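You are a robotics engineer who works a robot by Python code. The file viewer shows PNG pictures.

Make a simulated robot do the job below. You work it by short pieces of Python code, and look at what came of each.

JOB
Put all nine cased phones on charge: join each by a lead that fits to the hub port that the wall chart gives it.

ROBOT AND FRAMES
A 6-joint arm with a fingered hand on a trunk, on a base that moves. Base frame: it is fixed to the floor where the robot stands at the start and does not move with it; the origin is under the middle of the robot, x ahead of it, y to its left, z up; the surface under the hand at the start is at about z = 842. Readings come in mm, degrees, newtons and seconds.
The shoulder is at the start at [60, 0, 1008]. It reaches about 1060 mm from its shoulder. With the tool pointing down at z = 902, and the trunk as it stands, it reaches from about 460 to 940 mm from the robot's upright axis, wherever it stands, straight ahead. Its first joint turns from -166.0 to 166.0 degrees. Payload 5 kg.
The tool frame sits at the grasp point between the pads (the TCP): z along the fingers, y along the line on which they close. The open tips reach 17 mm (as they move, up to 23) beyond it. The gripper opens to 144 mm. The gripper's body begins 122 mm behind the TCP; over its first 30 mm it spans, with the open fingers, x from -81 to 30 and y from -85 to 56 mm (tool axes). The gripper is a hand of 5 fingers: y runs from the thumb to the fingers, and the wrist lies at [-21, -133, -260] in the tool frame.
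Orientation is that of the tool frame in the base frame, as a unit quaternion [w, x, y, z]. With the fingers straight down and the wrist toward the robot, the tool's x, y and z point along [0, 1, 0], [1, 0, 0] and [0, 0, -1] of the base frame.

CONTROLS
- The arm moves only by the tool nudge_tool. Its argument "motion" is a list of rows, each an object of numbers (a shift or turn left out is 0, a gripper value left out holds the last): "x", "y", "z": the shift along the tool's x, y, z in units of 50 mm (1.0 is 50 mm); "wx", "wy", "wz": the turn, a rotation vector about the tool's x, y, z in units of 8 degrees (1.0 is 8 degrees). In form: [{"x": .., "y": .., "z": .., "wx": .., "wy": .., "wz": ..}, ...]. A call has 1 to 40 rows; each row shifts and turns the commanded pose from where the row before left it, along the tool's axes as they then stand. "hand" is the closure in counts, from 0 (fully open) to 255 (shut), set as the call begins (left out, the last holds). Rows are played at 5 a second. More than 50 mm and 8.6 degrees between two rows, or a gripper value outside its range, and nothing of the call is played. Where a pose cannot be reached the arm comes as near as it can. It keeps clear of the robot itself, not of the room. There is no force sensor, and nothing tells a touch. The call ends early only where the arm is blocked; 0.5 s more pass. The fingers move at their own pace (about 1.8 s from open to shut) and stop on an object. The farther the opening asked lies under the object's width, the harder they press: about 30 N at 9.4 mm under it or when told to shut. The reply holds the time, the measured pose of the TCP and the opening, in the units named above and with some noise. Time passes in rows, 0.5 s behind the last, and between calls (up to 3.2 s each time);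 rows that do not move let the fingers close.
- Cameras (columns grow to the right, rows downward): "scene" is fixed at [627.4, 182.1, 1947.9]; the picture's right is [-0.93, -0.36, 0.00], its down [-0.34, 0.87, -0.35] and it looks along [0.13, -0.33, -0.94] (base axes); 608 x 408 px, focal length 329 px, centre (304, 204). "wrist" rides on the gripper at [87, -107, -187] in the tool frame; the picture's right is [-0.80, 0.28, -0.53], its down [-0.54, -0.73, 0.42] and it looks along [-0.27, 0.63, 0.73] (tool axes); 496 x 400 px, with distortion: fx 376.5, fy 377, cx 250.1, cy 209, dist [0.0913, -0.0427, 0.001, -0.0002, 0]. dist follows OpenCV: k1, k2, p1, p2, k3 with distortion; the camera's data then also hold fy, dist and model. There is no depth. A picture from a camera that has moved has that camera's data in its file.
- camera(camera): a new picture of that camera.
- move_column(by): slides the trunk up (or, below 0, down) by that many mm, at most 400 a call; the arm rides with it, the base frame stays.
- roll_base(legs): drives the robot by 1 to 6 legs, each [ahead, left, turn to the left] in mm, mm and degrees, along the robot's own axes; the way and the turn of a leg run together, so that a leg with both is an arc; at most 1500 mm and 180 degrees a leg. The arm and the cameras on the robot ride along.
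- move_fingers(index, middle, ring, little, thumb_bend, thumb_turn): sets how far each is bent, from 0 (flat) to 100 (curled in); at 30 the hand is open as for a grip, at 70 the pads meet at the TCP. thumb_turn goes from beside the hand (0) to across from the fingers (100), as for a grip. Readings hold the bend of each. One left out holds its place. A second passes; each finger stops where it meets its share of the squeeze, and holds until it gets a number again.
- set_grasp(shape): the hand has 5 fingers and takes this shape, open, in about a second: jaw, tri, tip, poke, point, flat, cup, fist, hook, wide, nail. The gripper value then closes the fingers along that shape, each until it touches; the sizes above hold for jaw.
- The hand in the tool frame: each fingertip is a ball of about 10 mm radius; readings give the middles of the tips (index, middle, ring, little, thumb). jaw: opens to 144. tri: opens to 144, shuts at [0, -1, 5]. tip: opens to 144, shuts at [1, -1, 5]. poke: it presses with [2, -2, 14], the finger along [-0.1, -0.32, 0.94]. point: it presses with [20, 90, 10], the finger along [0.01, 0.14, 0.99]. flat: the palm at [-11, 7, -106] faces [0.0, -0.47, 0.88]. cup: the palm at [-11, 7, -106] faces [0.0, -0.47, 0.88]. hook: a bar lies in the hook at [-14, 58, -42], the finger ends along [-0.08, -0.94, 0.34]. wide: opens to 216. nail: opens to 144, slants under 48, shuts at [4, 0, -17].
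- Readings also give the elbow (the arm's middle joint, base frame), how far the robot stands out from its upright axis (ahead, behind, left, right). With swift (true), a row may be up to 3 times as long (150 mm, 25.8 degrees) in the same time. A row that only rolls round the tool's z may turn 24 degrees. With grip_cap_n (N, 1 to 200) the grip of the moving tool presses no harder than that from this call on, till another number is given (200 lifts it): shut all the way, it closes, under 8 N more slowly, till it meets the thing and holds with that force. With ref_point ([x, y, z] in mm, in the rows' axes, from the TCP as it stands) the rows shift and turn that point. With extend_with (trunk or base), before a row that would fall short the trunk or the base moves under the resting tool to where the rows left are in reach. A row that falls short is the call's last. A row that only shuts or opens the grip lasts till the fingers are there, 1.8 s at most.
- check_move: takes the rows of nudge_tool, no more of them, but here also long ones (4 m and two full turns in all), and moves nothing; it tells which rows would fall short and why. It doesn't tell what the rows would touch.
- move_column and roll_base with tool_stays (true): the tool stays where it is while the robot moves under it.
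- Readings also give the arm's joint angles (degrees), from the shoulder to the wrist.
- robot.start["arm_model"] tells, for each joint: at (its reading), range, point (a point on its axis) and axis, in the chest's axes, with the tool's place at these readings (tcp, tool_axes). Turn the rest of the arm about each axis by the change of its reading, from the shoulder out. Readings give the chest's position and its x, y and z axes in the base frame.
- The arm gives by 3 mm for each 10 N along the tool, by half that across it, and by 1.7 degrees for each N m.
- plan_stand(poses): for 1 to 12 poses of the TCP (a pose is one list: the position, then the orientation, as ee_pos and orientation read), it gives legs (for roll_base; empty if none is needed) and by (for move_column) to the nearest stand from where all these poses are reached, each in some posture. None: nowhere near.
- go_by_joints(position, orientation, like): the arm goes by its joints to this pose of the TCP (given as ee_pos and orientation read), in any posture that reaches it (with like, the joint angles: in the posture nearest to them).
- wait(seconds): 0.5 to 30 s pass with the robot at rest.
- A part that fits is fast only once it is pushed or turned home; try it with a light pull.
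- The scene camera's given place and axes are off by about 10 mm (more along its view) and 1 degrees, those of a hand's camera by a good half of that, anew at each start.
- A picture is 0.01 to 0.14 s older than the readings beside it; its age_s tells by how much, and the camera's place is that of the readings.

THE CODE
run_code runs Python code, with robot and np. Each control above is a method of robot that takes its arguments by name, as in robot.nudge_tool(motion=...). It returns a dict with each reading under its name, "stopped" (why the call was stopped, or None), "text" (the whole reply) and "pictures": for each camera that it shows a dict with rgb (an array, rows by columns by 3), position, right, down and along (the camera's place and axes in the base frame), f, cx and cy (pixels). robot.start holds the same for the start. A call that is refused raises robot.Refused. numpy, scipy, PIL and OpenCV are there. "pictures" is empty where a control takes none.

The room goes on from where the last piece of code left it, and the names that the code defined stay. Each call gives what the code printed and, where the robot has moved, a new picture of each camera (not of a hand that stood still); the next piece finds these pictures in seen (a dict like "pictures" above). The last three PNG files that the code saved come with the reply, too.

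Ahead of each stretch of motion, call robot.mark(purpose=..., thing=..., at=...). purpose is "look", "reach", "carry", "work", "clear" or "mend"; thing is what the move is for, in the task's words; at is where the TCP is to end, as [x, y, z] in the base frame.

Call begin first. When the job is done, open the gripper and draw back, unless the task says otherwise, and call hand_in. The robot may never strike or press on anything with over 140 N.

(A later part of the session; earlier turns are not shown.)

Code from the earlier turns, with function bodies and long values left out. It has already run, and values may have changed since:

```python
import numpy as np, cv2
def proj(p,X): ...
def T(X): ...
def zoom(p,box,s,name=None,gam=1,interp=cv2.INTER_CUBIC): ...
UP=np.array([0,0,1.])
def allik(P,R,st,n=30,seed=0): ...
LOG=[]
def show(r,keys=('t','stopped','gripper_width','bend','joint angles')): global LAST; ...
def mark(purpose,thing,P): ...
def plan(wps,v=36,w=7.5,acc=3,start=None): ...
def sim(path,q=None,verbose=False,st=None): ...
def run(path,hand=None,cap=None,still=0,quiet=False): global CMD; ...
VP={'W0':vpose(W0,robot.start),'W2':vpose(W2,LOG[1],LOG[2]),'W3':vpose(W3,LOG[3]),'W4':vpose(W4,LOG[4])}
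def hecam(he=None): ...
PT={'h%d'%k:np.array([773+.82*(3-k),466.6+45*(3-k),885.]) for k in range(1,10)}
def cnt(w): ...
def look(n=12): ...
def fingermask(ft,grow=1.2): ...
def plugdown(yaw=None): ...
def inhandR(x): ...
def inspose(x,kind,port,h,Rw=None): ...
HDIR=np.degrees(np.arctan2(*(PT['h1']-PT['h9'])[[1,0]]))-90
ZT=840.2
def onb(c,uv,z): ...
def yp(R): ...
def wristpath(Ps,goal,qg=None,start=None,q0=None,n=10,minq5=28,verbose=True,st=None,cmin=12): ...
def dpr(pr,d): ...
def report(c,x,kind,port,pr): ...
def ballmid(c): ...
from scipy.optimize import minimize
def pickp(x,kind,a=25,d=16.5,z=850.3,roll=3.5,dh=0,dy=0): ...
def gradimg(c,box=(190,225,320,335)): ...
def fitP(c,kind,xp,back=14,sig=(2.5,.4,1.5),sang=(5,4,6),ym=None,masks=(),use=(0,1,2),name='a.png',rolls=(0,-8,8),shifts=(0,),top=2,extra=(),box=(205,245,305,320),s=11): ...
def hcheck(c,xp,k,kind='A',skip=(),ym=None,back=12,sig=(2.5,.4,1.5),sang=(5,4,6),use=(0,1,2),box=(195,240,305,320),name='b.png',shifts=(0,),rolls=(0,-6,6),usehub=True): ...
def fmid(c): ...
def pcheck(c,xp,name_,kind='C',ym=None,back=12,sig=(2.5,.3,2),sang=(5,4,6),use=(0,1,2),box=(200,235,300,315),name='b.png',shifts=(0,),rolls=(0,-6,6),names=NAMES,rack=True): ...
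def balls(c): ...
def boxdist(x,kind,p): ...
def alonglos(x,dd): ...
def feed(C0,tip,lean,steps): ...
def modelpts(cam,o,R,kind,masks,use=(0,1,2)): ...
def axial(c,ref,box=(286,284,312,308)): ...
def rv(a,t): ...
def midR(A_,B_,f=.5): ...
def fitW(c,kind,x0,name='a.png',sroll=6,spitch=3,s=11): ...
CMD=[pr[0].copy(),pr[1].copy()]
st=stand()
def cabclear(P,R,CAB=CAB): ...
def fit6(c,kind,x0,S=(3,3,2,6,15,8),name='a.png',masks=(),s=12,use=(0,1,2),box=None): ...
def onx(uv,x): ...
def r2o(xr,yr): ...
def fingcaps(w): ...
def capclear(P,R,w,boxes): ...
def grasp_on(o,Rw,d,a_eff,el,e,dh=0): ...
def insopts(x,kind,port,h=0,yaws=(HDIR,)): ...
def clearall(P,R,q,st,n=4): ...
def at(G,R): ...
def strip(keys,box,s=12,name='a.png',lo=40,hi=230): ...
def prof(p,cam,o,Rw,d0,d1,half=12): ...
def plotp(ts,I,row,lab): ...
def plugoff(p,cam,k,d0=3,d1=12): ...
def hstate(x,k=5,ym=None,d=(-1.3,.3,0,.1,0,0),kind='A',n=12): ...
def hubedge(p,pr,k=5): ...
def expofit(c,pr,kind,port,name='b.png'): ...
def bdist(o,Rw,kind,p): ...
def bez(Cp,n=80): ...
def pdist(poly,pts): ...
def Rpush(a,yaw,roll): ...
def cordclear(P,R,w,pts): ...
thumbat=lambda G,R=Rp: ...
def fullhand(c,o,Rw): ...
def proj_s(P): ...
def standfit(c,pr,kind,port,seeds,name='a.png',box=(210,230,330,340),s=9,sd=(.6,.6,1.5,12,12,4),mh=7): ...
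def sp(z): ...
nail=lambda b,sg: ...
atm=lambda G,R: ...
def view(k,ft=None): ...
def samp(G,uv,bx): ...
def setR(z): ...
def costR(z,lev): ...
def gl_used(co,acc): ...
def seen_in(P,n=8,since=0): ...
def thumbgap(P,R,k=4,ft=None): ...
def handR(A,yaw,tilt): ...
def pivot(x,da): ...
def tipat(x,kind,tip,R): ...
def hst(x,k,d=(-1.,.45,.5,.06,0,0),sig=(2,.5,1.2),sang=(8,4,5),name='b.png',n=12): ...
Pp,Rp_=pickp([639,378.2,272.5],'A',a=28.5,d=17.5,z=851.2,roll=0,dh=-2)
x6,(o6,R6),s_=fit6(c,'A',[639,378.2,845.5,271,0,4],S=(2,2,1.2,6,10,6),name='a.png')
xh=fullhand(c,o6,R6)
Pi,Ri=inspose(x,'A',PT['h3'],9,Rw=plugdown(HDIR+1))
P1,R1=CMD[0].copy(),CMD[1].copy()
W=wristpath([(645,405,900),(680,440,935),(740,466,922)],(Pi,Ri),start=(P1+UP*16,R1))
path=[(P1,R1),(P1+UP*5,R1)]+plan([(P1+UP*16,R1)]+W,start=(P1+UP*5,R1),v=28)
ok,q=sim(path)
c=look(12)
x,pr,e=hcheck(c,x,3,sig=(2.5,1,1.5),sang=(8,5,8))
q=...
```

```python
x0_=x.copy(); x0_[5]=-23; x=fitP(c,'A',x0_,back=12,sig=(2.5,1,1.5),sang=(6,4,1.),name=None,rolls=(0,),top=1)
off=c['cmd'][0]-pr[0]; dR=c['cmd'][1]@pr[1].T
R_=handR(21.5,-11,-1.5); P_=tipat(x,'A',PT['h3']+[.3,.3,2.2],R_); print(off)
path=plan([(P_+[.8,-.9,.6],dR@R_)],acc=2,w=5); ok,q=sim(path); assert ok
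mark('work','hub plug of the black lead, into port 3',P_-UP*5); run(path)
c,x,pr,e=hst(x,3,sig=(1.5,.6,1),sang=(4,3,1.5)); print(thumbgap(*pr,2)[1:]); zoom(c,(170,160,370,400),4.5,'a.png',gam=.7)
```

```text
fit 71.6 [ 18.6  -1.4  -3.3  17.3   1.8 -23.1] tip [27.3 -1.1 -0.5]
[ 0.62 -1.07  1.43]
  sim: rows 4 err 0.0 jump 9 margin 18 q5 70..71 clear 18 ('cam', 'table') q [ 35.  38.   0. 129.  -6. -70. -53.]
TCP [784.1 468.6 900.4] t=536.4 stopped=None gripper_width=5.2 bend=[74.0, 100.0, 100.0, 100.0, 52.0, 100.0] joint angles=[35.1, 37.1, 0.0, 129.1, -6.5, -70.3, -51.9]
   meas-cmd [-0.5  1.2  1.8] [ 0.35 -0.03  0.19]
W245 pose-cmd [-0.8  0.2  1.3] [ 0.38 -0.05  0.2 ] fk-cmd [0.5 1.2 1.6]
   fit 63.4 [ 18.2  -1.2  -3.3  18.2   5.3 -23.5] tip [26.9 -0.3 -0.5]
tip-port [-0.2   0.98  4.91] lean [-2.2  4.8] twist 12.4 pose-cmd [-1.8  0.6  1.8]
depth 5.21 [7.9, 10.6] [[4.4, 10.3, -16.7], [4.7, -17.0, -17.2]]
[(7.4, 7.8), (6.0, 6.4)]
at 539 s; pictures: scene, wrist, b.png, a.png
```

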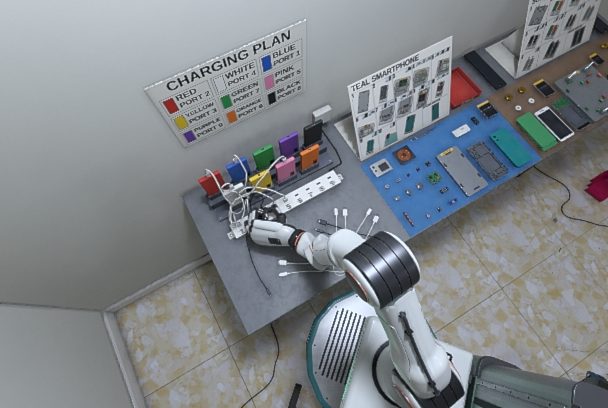

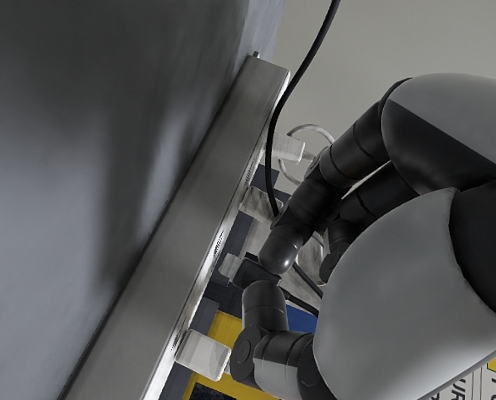

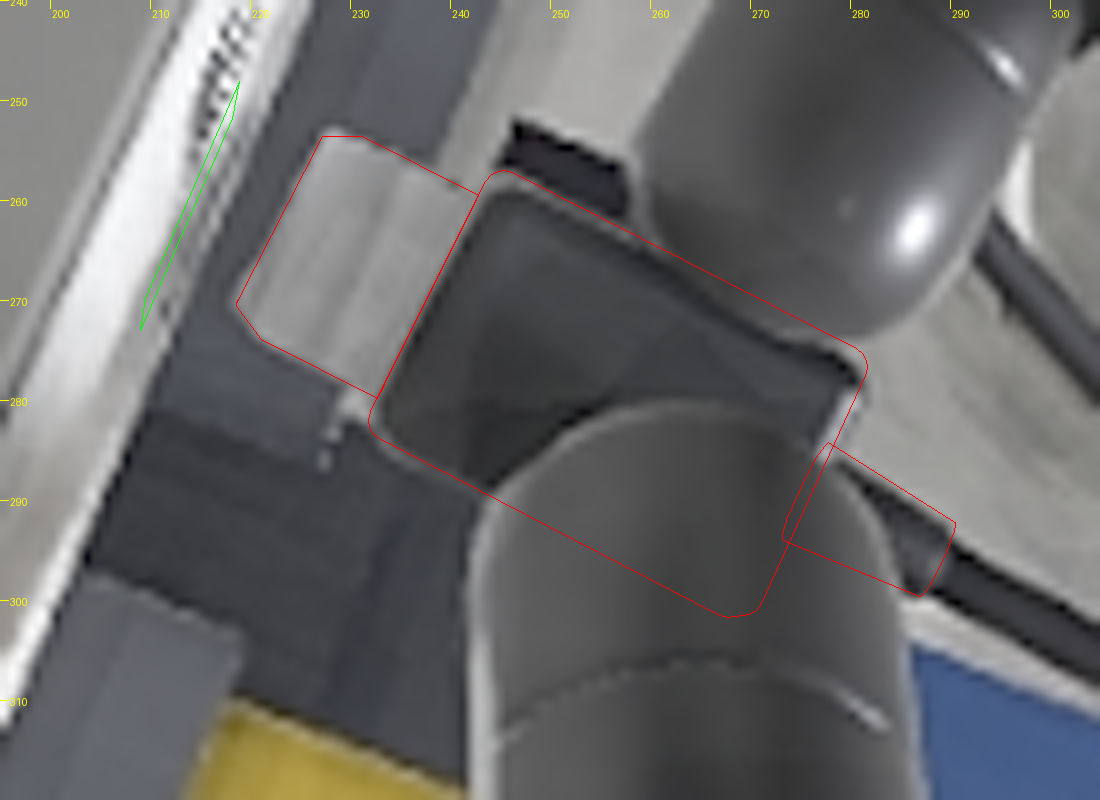

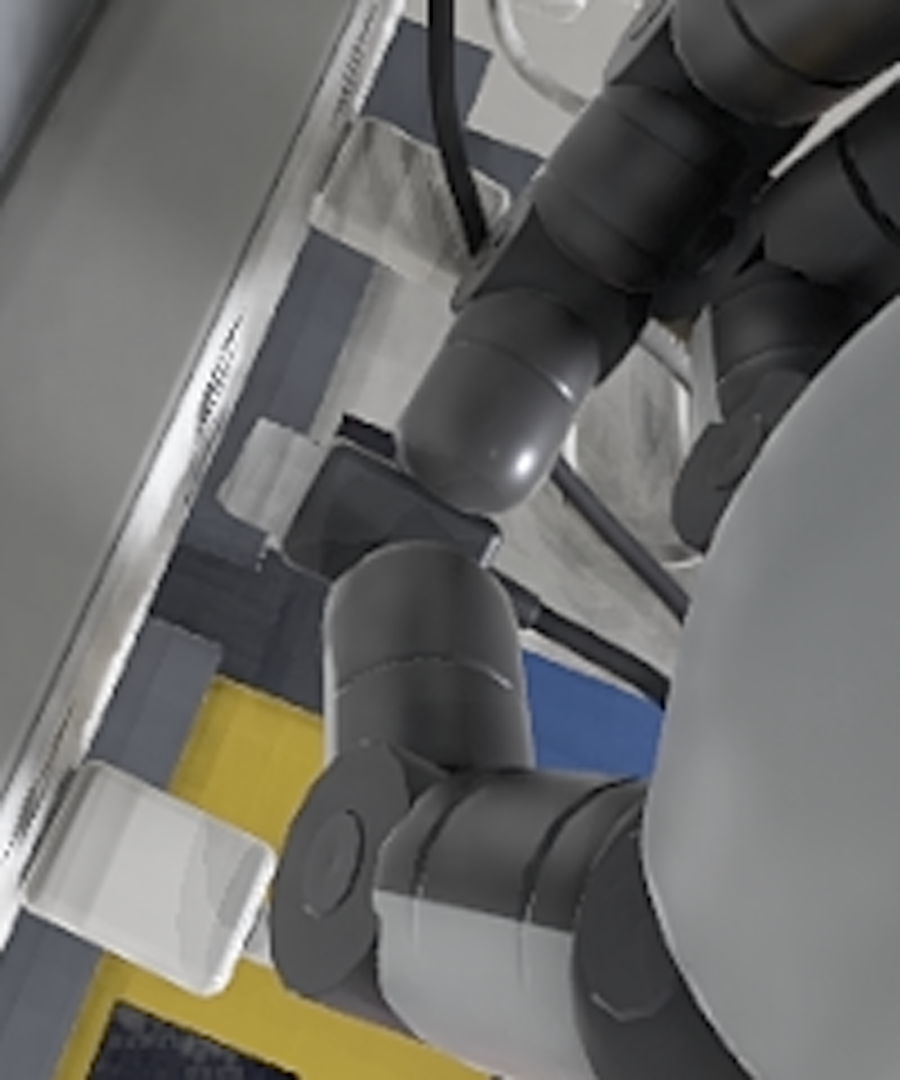

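```python
def scan(cc,xp,dds=(-3,0,3,6,9),rolls=(None,),kind='A'):
    t=hecam(); GI,bx=gradimg(cc); mk=fingermask(cc['ft'],.8); out=[]
    for rl in rolls:
      for dd in dds:
        x0=alonglos(xp,dd)
        if rl is not None: x0[5]=rl
        v=x0[:3]-t['position']; v/=np.linalg.norm(v); e1=np.cross(v,[0,1,0]); e1/=np.linalg.norm(e1); e2=np.cross(v,e1)
        tox=lambda z:np.r_[x0[:3]+e1*z[0]+e2*z[1],x0[3]+z[2],x0[4]+z[3],x0[5]]
        z=np.zeros(4)
        for lev in (0,1):
            x_=tox(z); M=modelpts(t,x_[:3],inhandR(x_),kind,mk,(0,1,2))
            def cost(z):
                x_=tox(z); g=samp(GI[lev],proj(t,M[0]@inhandR(x_).T+x_[:3]),bx); gn=np.linalg.norm(g[:,:3]*M[1][:,:1]+g[:,3:]*M[1][:,1:],axis=1)/1.73
                return -(M[2]*gn/(gn+(8,18)[lev])).sum()/M[2].sum()*120+.5*(z[2]/6)**2+.5*(z[3]/6)**2
            r_=minimize(cost,z,method='Nelder-Mead',options=dict(xatol=.02,fatol=.01,initial_simplex=np.r_[[z],z+np.diag([.3,.3,2,1.5])])); z=r_.x
        out.append((round(-r_.fun,1),rl,dd,tox(z).round(1).tolist()))
    return out
v=view('W243',ft=LOG[-4]['fingertips'])
print([o[:3] for o in scan(v,xh,(-6,-3,0,3,6))])
v=view('W216',ft=[[4.8,12.9,-15.3],0,0,0,[4.3,-18.5,-18.4]]); print([o[:3] for o in scan(v,np.array([16.3,-3.1,-2.4,27.8,-3,-3]),(-6,-3,0,3,6))])
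for o in sorted(scan(c,x,(-3,0,3,6,9),(-5,-15,-25,-35,-45)),reverse=True)[:10]: print(o,[round(float(boxdist(np.array(o[3]),'A',b)),1) for b in balls(c)])
zoom(c,(210,240,300,305),13,'a.png',gam=.5)
```

```text
[(np.float64(62.6), None, -6), (np.float64(59.3), None, -3), (np.float64(60.1), None, 0), (np.float64(59.5), None, 3), (np.float64(58.1), None, 6)]
[(np.float64(65.6), None, -6), (np.float64(67.6), None, -3), (np.float64(69.5), None, 0), (np.float64(65.5), None, 3), (np.float64(65.7), None, 6)]
(np.float64(75.0), -35, -3, [19.3, -2.5, -5.8, 14.6, 3.8, -35.0]) [7.9, 10.0]
(np.float64(74.2), -25, -3, [19.3, -2.6, -5.7, 14.7, 3.9, -25.0]) [8.3, 8.9]
(np.float64(74.0), -35, 0, [18.3, -1.0, -3.4, 17.6, 6.0, -35.0]) [8.1, 11.9]
(np.float64(72.4), -25, 0, [18.2, -1.5, -3.1, 18.6, 5.9, -25.0]) [8.5, 10.5]
(np.float64(72.1), -25, 3, [17.4, 0.1, -0.8, 17.2, 5.1, -25.0]) [8.3, 13.9]
(np.float64(71.8), -35, 3, [17.4, 0.6, -1.0, 17.4, 5.2, -35.0]) [8.1, 15.1]
(np.float64(71.7), -5, 0, [18.1, -1.2, -3.4, 19.2, 7.0, -5.0]) [7.7, 8.6]
(np.float64(71.7), -15, -3, [19.3, -2.7, -5.7, 15.0, 4.5, -15.0]) [8.3, 7.8]
(np.float64(71.7), -45, 0, [18.2, -1.2, -3.3, 17.8, 5.9, -45.0]) [7.9, 12.7]
(np.float64(71.5), -15, 0, [18.2, -1.2, -3.3, 18.8, 6.5, -15.0]) [7.9, 9.5]
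at 539 s; pictures: a.png
```

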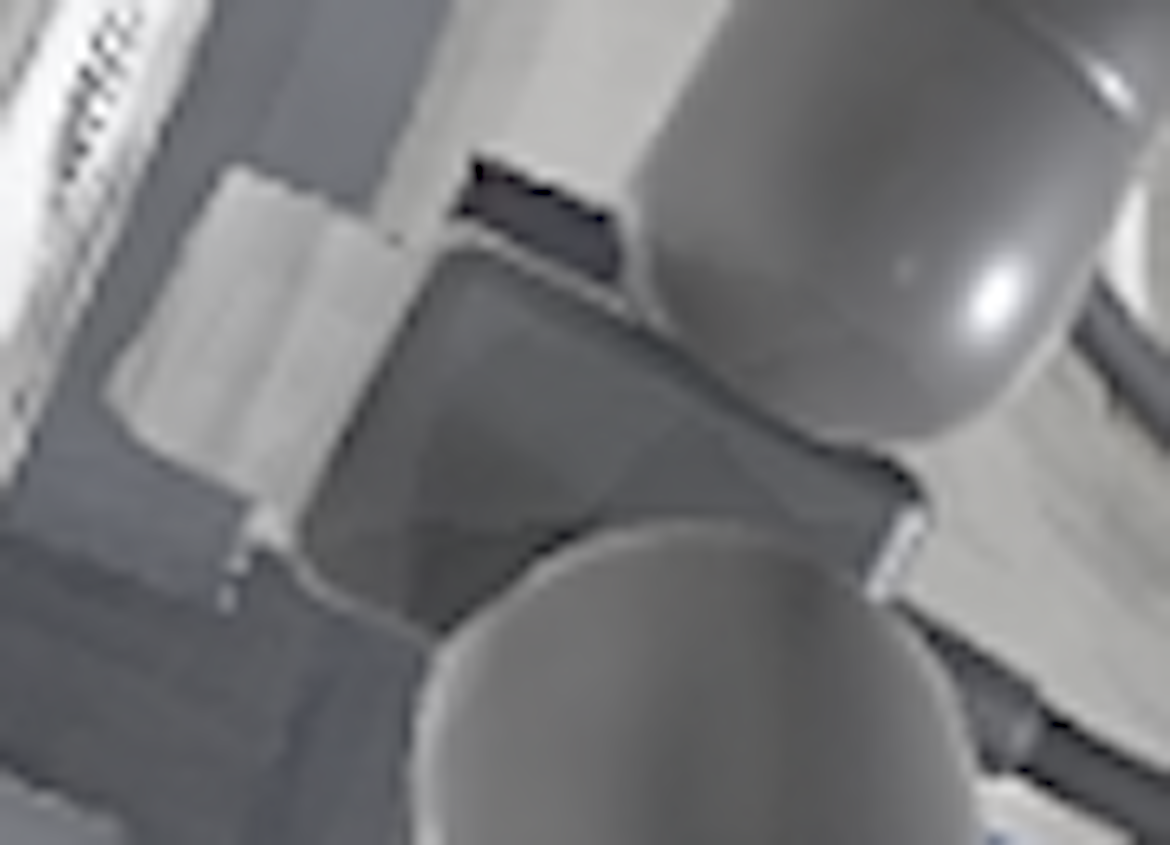

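```python
P1,R1=CMD[0].copy(),CMD[1].copy()
Pd,Rd=pickp([612,436,190],'A',a=26,d=17.5,z=849.6,roll=3.5)
pre=[(P1+[-5,0,4],R1),(P1+[-16,0,12],R1)]
W=wristpath([(725,460,918),(670,446,900),(Pd+[8,2,36])],(Pd+UP*14,Rd),start=pre[-1])
path=pre+plan(W,start=pre[-1],v=28); ok,q=sim(path+[(Pd,Rd)]); assert ok
mark('mend','hub plug of the black lead, reseated on the bench',Pd); run(path,hand=255,cap=9)
c=look(3); print(np.round(LAST['fingertips'],1)[[0,4]],ballmid(c)); zoom(c,(200,220,340,330),8,'a.png',gam=.6)
```

```text
wristpath turn 107 (direct 97) clear 44 (45, -25) [[-6, 28, -3], [3, 40, -10], [8, 52, -10], [7, 72, 0], [6, 101, 8]]
  sim: rows 20 err 0.0 jump 16 margin 15 q5 40..101 clear 10 ('curl2', 'table') q [  43.   57.    0.   78. -116. -100.   99.]
TCP [624.6 439.  847.2] t=542.8 stopped=None gripper_width=4.1 bend=[74.0, 100.0, 100.0, 100.0, 53.0, 100.0] joint angles=[42.8, 54.8, 0.0, 79.0, -116.2, -100.6, 99.9]
   meas-cmd [-0.4 -0.6  0.3] [-0.19 -0.05  0.09]
W246 pose-cmd [-0.1 -0.8  0.1] [-0.15 -0.01  0.12] fk-cmd [ 0.8 -0.   1. ]
[[  4.4  10.3 -16.7]
 [  3.3 -16.6 -16.6]] (array([626.51, 448.42, 864.51]), array([632.15, 422.18, 862.37]))
at 543 s; pictures: scene, wrist, a.png
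```

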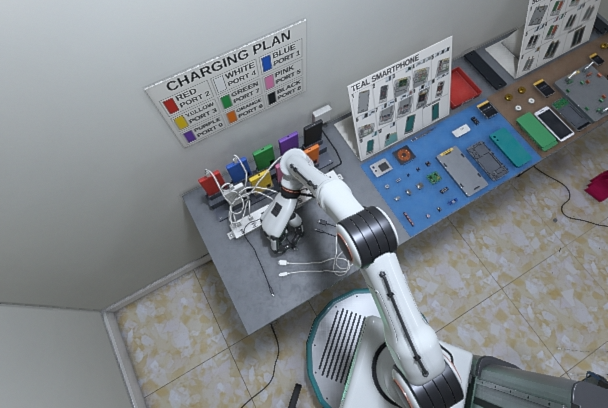

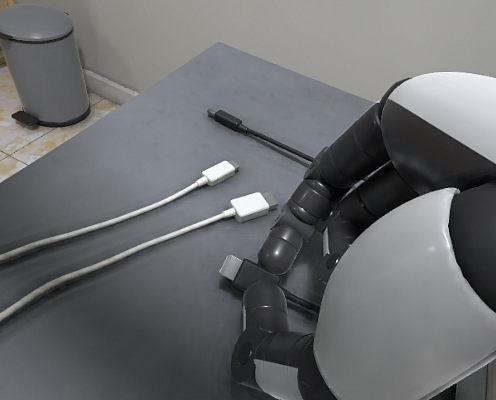

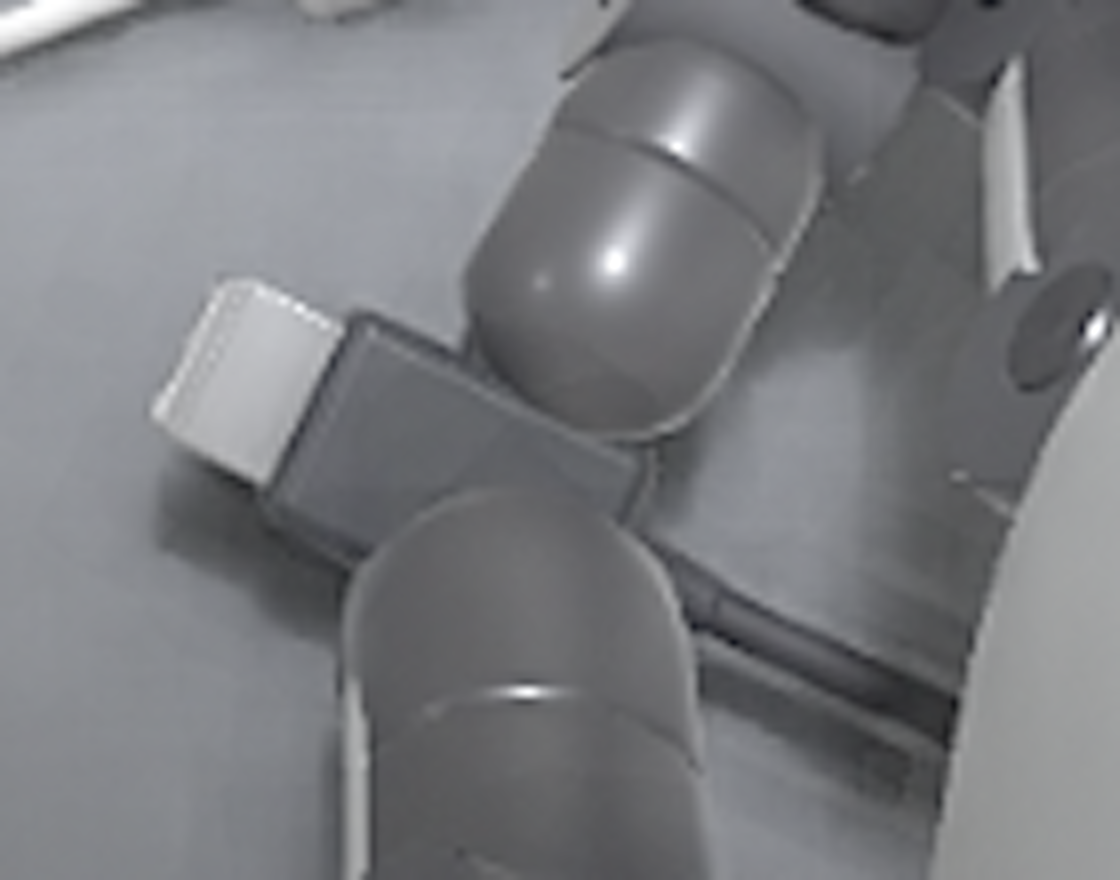

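```python
run([(Pd+UP*d_,Rd) for d_ in (11,8.5,6,4.5)],cap=6,hand=255)
c0=look(2); print(ballmid(c0)); zoom(c0,(200,220,340,330),8,'b.png',gam=.6)
run([(Pd+UP*d_,Rd) for d_ in (4,2.5,1,0)],hand=cnt(18))
c=look(4); print(np.round(LAST['fingertips'],1)[[0,4]],ballmid(c))
x6,(o6,R6),s_=fit6(c,'A',[612,433,844.6,187,0,1],S=(3,3,1,8,10,6),name='a.png'); xh=fullhand(c,o6,R6); print(xh.round(1),[round(float(boxdist(xh,'A',b)),1) for b in balls(c)])
```

```text
TCP [624.9 441.1 839.5] t=544.1 stopped=None gripper_width=6.7 bend=[74.0, 98.0, 100.0, 100.0, 53.0, 100.0] joint angles=[42.8, 55.6, 0.0, 78.6, -116.4, -100.0, 99.5]
   meas-cmd [0.  1.5 2.1] [-0.19 -0.05  0.09]
W247 pose-cmd [-0.3  0.6  3.3] [-0.15 -0.04  0.11] fk-cmd [1.8 0.1 3.6]
(array([624.97, 450.62, 857.89]), array([631.94, 422.96, 856.24]))
TCP [626.8 438.2 835.5] t=546.1 stopped=None gripper_width=17.2 bend=[73.0, 99.0, 100.0, 100.0, 49.0, 100.0] joint angles=[42.7, 56.2, 0.0, 78.1, -116.7, -99.6, 99.3]
   meas-cmd [ 1.9 -1.3  2.6] [-0.19 -0.05  0.09]
W248 pose-cmd [ 2.  -1.3  3. ] [-0.27 -0.04  0.07] fk-cmd [3.5 0.1 3.4]
[[  5.   16.5 -15.6]
 [  5.1 -22.1 -17.7]] (array([626.52, 453.99, 853.01]), array([634.1 , 416.09, 852.76]))
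   6-fit 59.4 [609.2 435.4 844.4 186.6   1.3  -4.8]
[19.8  0.7  0.2 31.   3.2  4.8] [9.2, 13.6]
at 546 s; pictures: scene, wrist, b.png, a.png
```

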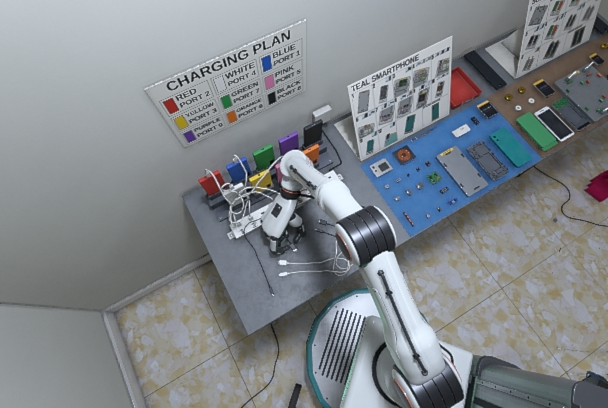

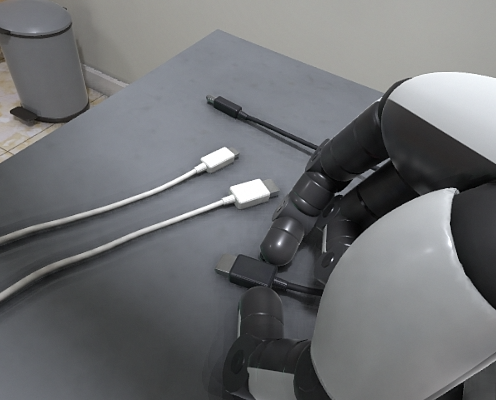

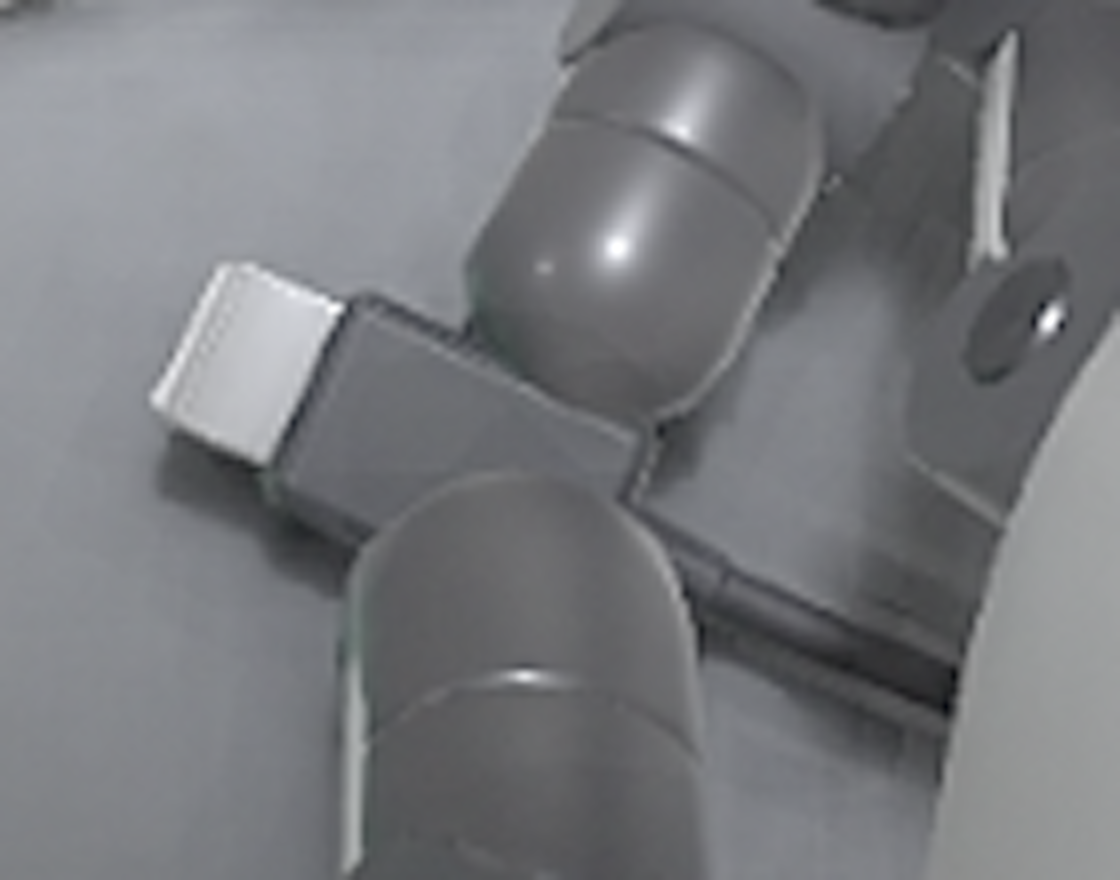

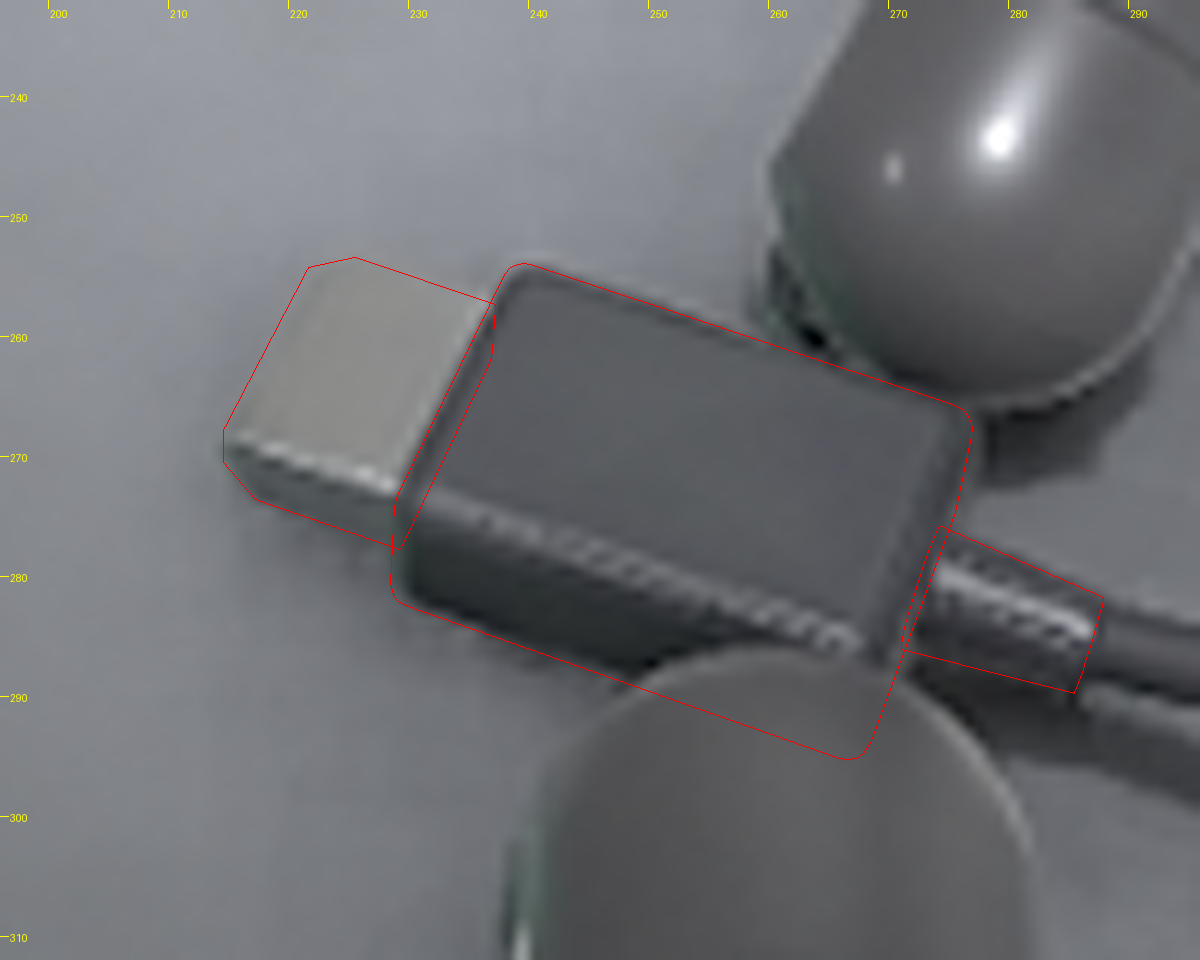

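```python
Pp,Rp_=pickp([609.2,435.0,186.6],'A',a=21.5,d=17.3,z=850.4,roll=2,dh=0,dy=1.2)
run([(CMD[0]+UP*4,CMD[1]),(Pp+UP*4,Rp_),(Pp+UP*1.5,Rp_),(Pp,Rp_)],hand=cnt(22))
run([(Pp,Rp_)],hand=255,cap=12,still=4)
c=look(6); print(ballmid(c),np.round(LAST['fingertips'],1)[[0,4]])
x6,(o6,R6),s_=fit6(c,'A',[609.2,435,844.5,186.6,0,-4],S=(2,2,1,6,10,6),name='a.png'); xh=fullhand(c,o6,R6); print(xh.round(1),[round(float(boxdist(xh,'A',b)),1) for b in balls(c)])
```

```text
TCP [623.8 439.  835.9] t=547.4 stopped=None gripper_width=23.4 bend=[72.0, 93.0, 95.0, 97.0, 48.0, 100.0] joint angles=[43.7, 51.2, 0.0, 85.7, -118.4, -90.3, 92.9]
   meas-cmd [0.4 0.3 2.5] [ 0.01 -0.09  0.13]
TCP [624.2 437.8 834. ] t=549.4 stopped=None gripper_width=9.9 bend=[74.0, 100.0, 100.0, 100.0, 51.0, 100.0] joint angles=[43.7, 51.3, 0.0, 85.7, -118.3, -90.3, 92.8]
   meas-cmd [ 0.9 -0.8  0.6] [0.07 0.06 0.12]
W249 pose-cmd [ 0.2 -1.4  0.9] [0.07 0.12 0.11] fk-cmd [ 2.2 -0.2  2.2]
(array([623.79, 449.84, 851.68]), array([630.34, 419.24, 852.5 ])) [[  4.6  13.1 -16.4]
 [  2.6 -18.  -19.3]]
   6-fit 20.2 [608.6 435.6 844.5 186.5  -9.9  -1.4]
[17.7  0.5 -4.  23.   0.1 -7.9] [5.2, 12.0]
at 549 s; pictures: scene, wrist, a.png
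```

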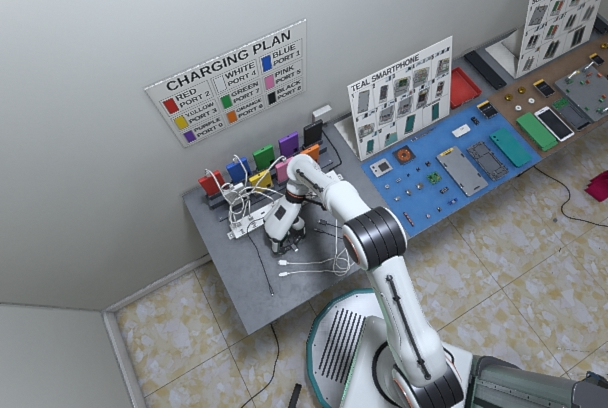

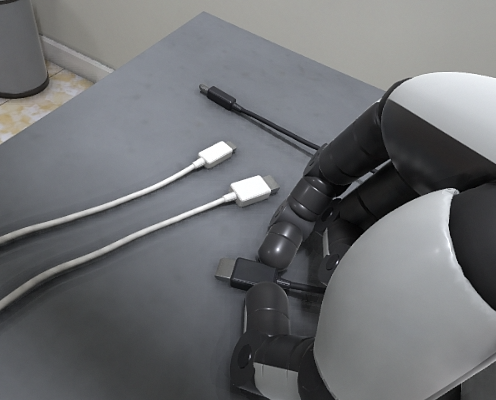

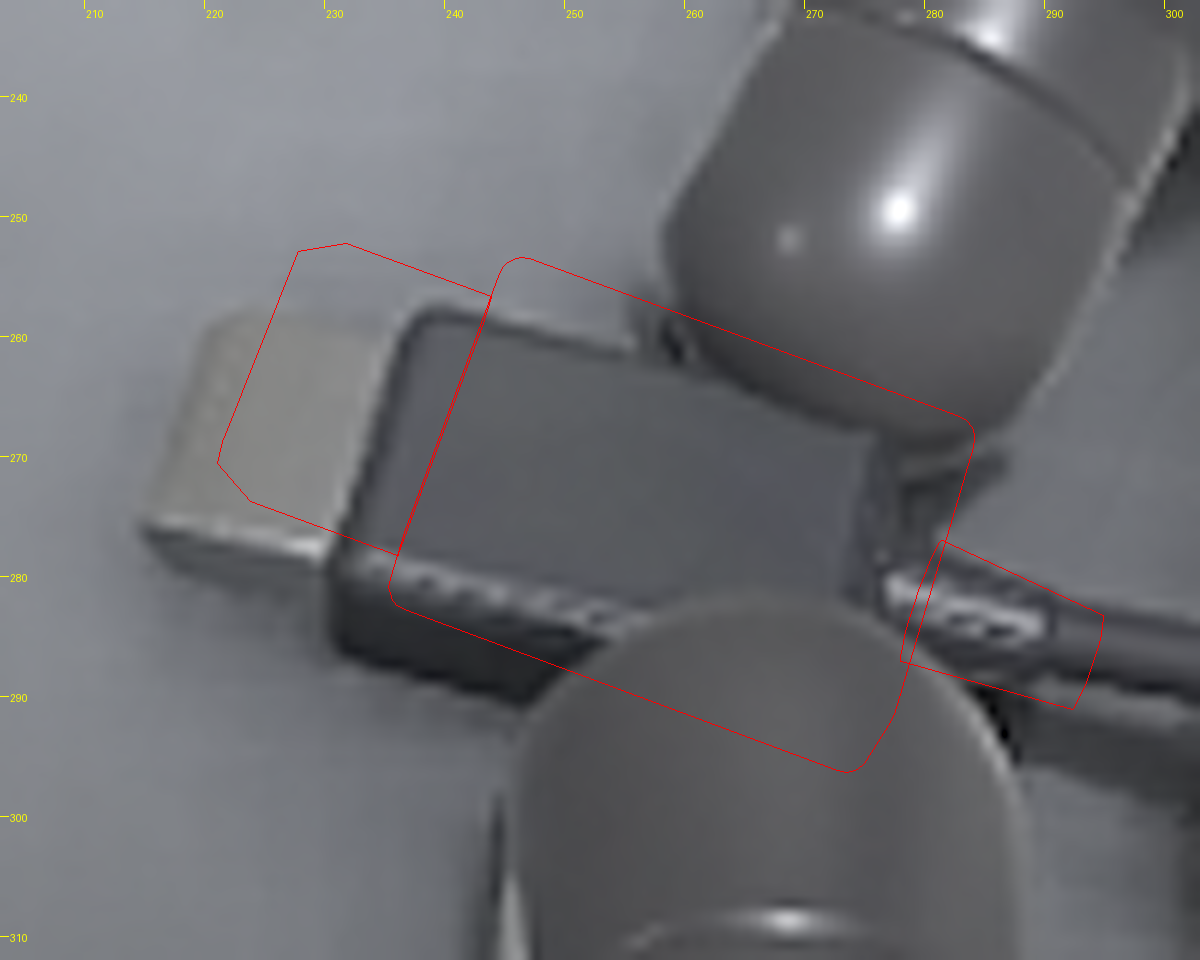

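```python
g_=onb(c,(234,271),ZT+4.3); x6,(o6,R6),s_=fit6(c,'A',[g_[0],g_[1],844.5,193,0,-4],S=(2,2,1,6,10,6),name='a.png'); xh=fullhand(c,o6,R6); print(xh.round(1),[round(float(boxdist(xh,'A',b)),1) for b in balls(c)])
print([(inhandR(xh).T@(b-xh[:3])).round(1).tolist() for b in balls(c)])
```

```text
6-fit 58.8 [606.5 431.3 844.4 189.7   0.8  -9.3]
[20.1 -3.5 -3.1 30.8 -3.3  2.3] [6.9, 8.2]
[[-20.4, 14.5, -4.5], [-21.1, -15.8, -5.2]]
at 549 s; pictures: a.png
```

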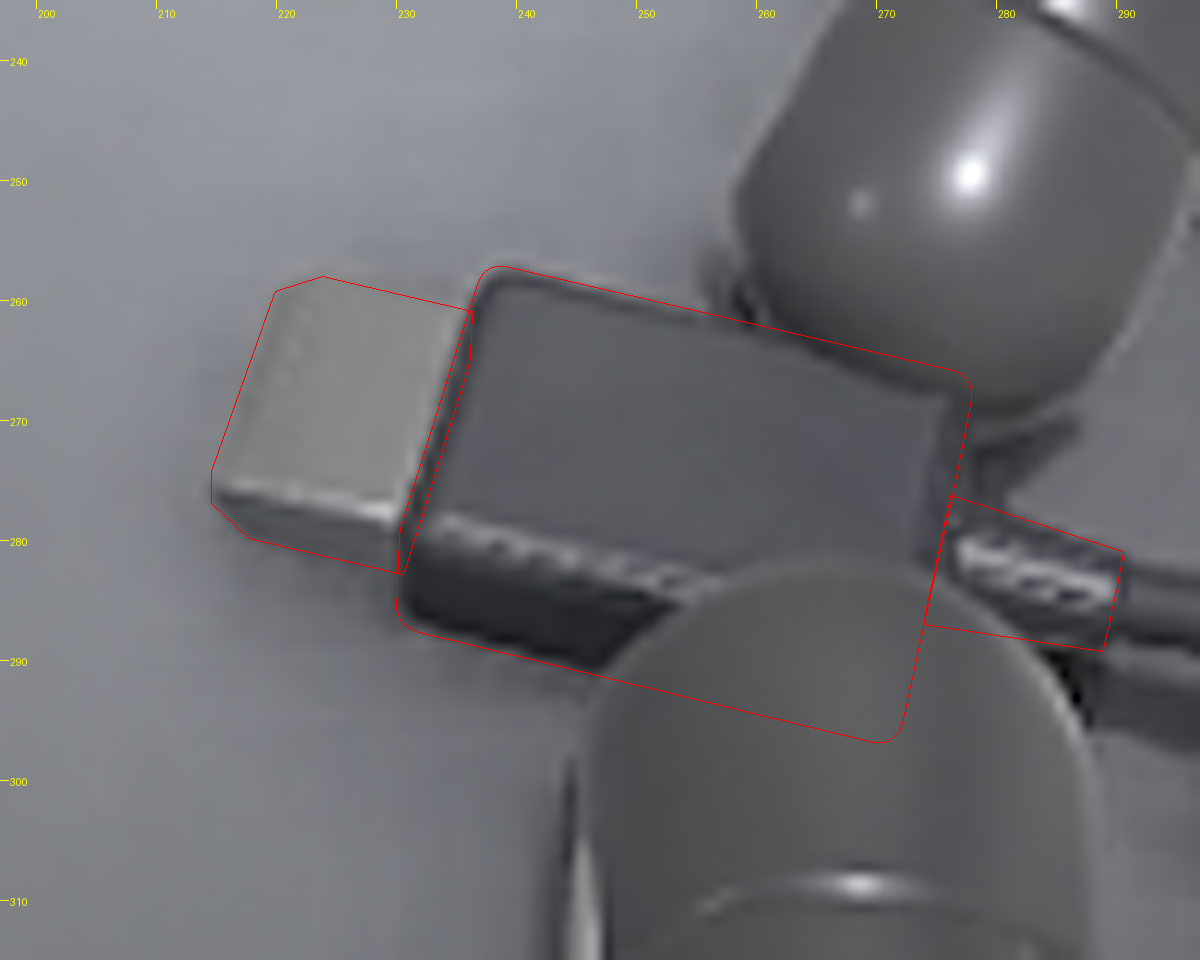

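```python
x=xh.copy()
for A_,yw_,tl_,dep in((31,2,3,3),(31,2,0,3),(27,2,0,3),(27,0,0,3),(24,2,0,3),(27,4,0,3)):
    R_=handR(A_,yw_,tl_); P_=tipat(x,'A',PT['h3']-UP*dep,R_)
    print(A_,yw_,tl_,P_.round(1),thumbgap(P_,R_)[0],thumbgap(P_,R_,2)[1:]); report(c,x,'A',PT['h3'],(P_,R_))
```

```text
31 2 3 [785.8 471.5 892.6] (-0.6, -3.2) [(7.4, 9.8), (7.2, 8.5)]
tip-port [ 0.  0. -3.] lean [-0.2 -0.3] twist -0.3 pose-cmd [162.5  32.8  59.1]
31 2 0 [785.8 472.8 892.4] (1.5, -2.0) [(5.6, 8.7), (5.7, 7.3)]
tip-port [ 0.  0. -3.] lean [-0.1 -3.3] twist -0.3 pose-cmd [162.4  34.1  59. ]
27 2 0 [784.  472.7 893.2] (2.1, 0.1) [(6.7, 10.5), (7.2, 9.4)]
tip-port [ 0.  0. -3.] lean [ 3.9 -3.2] twist -0.6 pose-cmd [160.7  34.1  59.8]
27 0 0 [784.1 472.4 893.2] (2.9, 1.6) [(5.8, 9.3), (6.0, 8.0)]
tip-port [ 0.  0. -3.] lean [ 3.7 -3.3] twist -2.6 pose-cmd [160.8  33.7  59.8]
24 2 0 [782.6 472.7 893.8] (2.7, 1.7) [(7.6, 11.8), (8.3, 10.9)]
tip-port [ 0.  0. -3.] lean [ 6.8 -3.1] twist -0.7 pose-cmd [159.3  34.1  60.4]
27 4 0 [783.8 473.1 893.2] (1.3, -1.4) [(7.7, 11.7), (8.4, 10.7)]
tip-port [ 0.  0. -3.] lean [ 4.  -3.1] twist 1.4 pose-cmd [160.5  34.5  59.8]
at 549 s; pictures: none, as the robot has not moved
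```

```python
Ri=handR(28,2,0); Pi=tipat(x,'A',PT['h3']+UP*8,Ri)+[.6,-.6,.5]
P1,R1=CMD[0].copy(),CMD[1].copy()
W=wristpath([(640,445,900),(690,458,935),(745,468,925)],(Pi,Ri),start=(P1+UP*16,R1))
path=[(P1+UP*5,R1)]+plan([(P1+UP*16,R1)]+W,start=(P1+UP*5,R1),v=30); ok,q=sim(path); assert ok
mark('carry','hub plug of the black lead, to port 3',Pi); run(path)
c=look(6); print(np.round(LAST['fingertips'],1)[[0,4]]); zoom(c,(0,0,496,400),2,'a.png',gam=.7)
x,pr,e=hcheck(c,x,3,sig=(2.5,.7,1.5),sang=(8,5,6),back=16); print([round(float(boxdist(x,'A',b)),1) for b in balls(c)],thumbgap(*pr)[0],thumbgap(*pr,2)[1:])
```

```text
wristpath turn 96 (direct 84) clear 52 (15, 0) [[-1, 103, 9], [-9, 84, 16], [-7, 64, 16], [-3, 49, 12], [0, 35, 5]]
  sim: rows 17 err 0.0 jump 12 margin 23 q5 60..91 clear 19 ('curl2', 'table') q [ 43.  35.   0. 124. -37. -64. -37.]
TCP [786.4 472.1 904.5] t=553.3 stopped=None gripper_width=8.3 bend=[74.0, 100.0, 100.0, 100.0, 51.0, 100.0] joint angles=[42.7, 35.1, 0.0, 123.6, -37.5, -63.4, -36.2]
   meas-cmd [ 1.4 -0.  -0. ] [ 0.16  0.21 -0.01]
W250 pose-cmd [ 0.6 -0.5  0.4] [ 0.15  0.21 -0.07] fk-cmd [1.1 0.  1.1]
[[  4.4  12.5 -15.2]
 [  3.4 -18.9 -17.7]]
  hub pose [-0.55  0.72  0.04  0.01  0.   -0.  ] +- [0.5  0.26 0.14] [('d2', np.float64(0.81), [0.0, -0.1]), ('d3', np.float64(0.9), [-0.2, 0.4]), ('d4', np.float64(0.92), [0.0, -0.0])]
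   fit 72.4 [19.7 -4.2 -2.5 31.1 -3.4 -0.6] tip [27.6 -4.7  2.2]
tip-port [ 1.24 -0.98  9.05] lean [ 3.  -3.2] twist 2.3 pose-cmd [0.  0.2 0.4]
[7.6, 7.8] (10.3, 3.7) [(13.2, 11.6), (13.3, 10.5)]
at 553 s; pictures: scene, wrist, a.png, b.png
```

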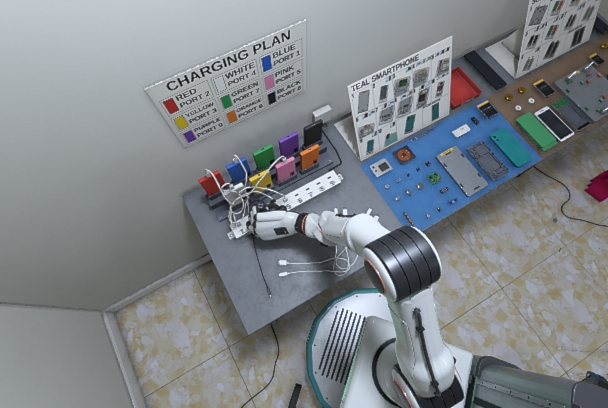

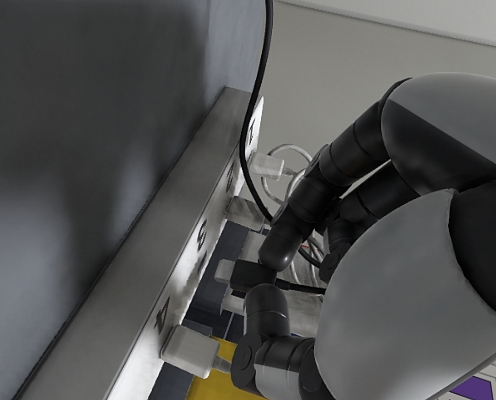

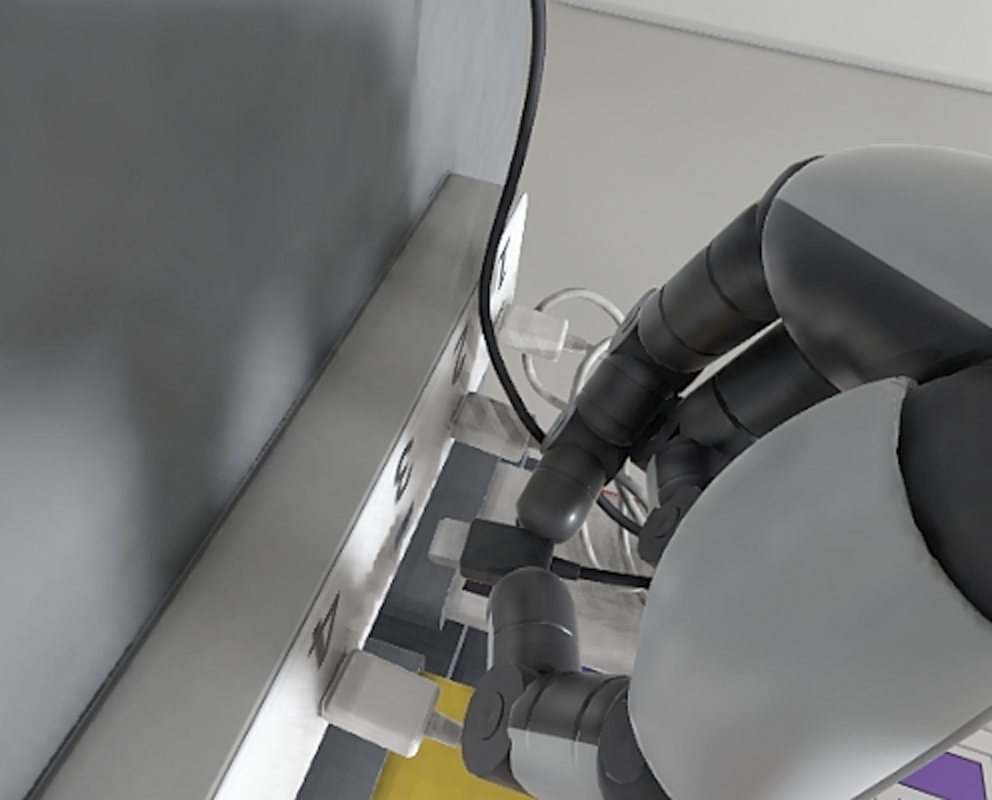

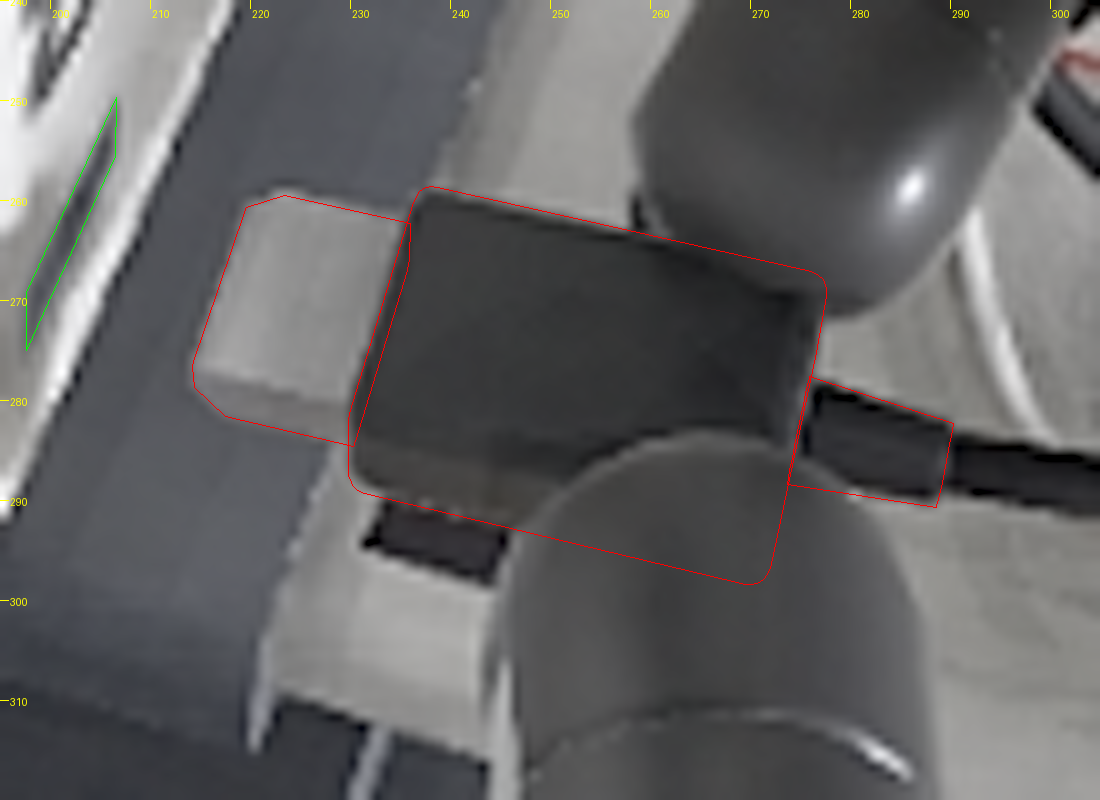

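```python
x=alonglos(x,1.0); C0=(CMD[0]+[-2.0,.4,0],CMD[1].copy())
mark('work','hub plug of the black lead, into port 3',C0[0]-UP*13)
run([(C0[0]+[-.8,.2,-3],C0[1]),(C0[0]+[-.6,.1,-6],C0[1]),(C0[0]+[0,0,-8],C0[1])],still=1)
c,x,pr,e=hst(x,3,d=(-.7,.7,.2,.02,0,0),sig=(1.5,.4,.8),sang=(4,3,3),n=6); print(thumbgap(*pr)[0],thumbgap(*pr,2)[1:])
```

```text
TCP [782.9 472.9 896.3] t=554.5 stopped=None gripper_width=8.4 bend=[74.0, 100.0, 100.0, 100.0, 51.0, 100.0] joint angles=[42.7, 36.3, 0.0, 123.6, -36.6, -64.2, -37.0]
   meas-cmd [-0.1  0.4 -0.2] [ 0.27  0.36 -0.06]
W251 pose-cmd [ 0.1 -0.  -0.6] [ 0.22  0.33 -0.05] fk-cmd [ 0.7 -0.1  0. ]
   fit 53.2 [19.3 -3.6 -1.9 31.7 -3.4  0.3] tip [27.1 -4.2  2.9]
tip-port [-0.63  0.48  0.35] lean [ 3.4 -3.1] twist 1.5 pose-cmd [-0.6  0.7 -0.4]
depth 0.24 [7.1, 8.3] [[4.4, 12.5, -15.2], [3.4, -18.9, -17.7]]
(3.6, 0.8) [(8.4, 10.8), (9.0, 9.7)]
at 555 s; pictures: scene, wrist, b.png
```

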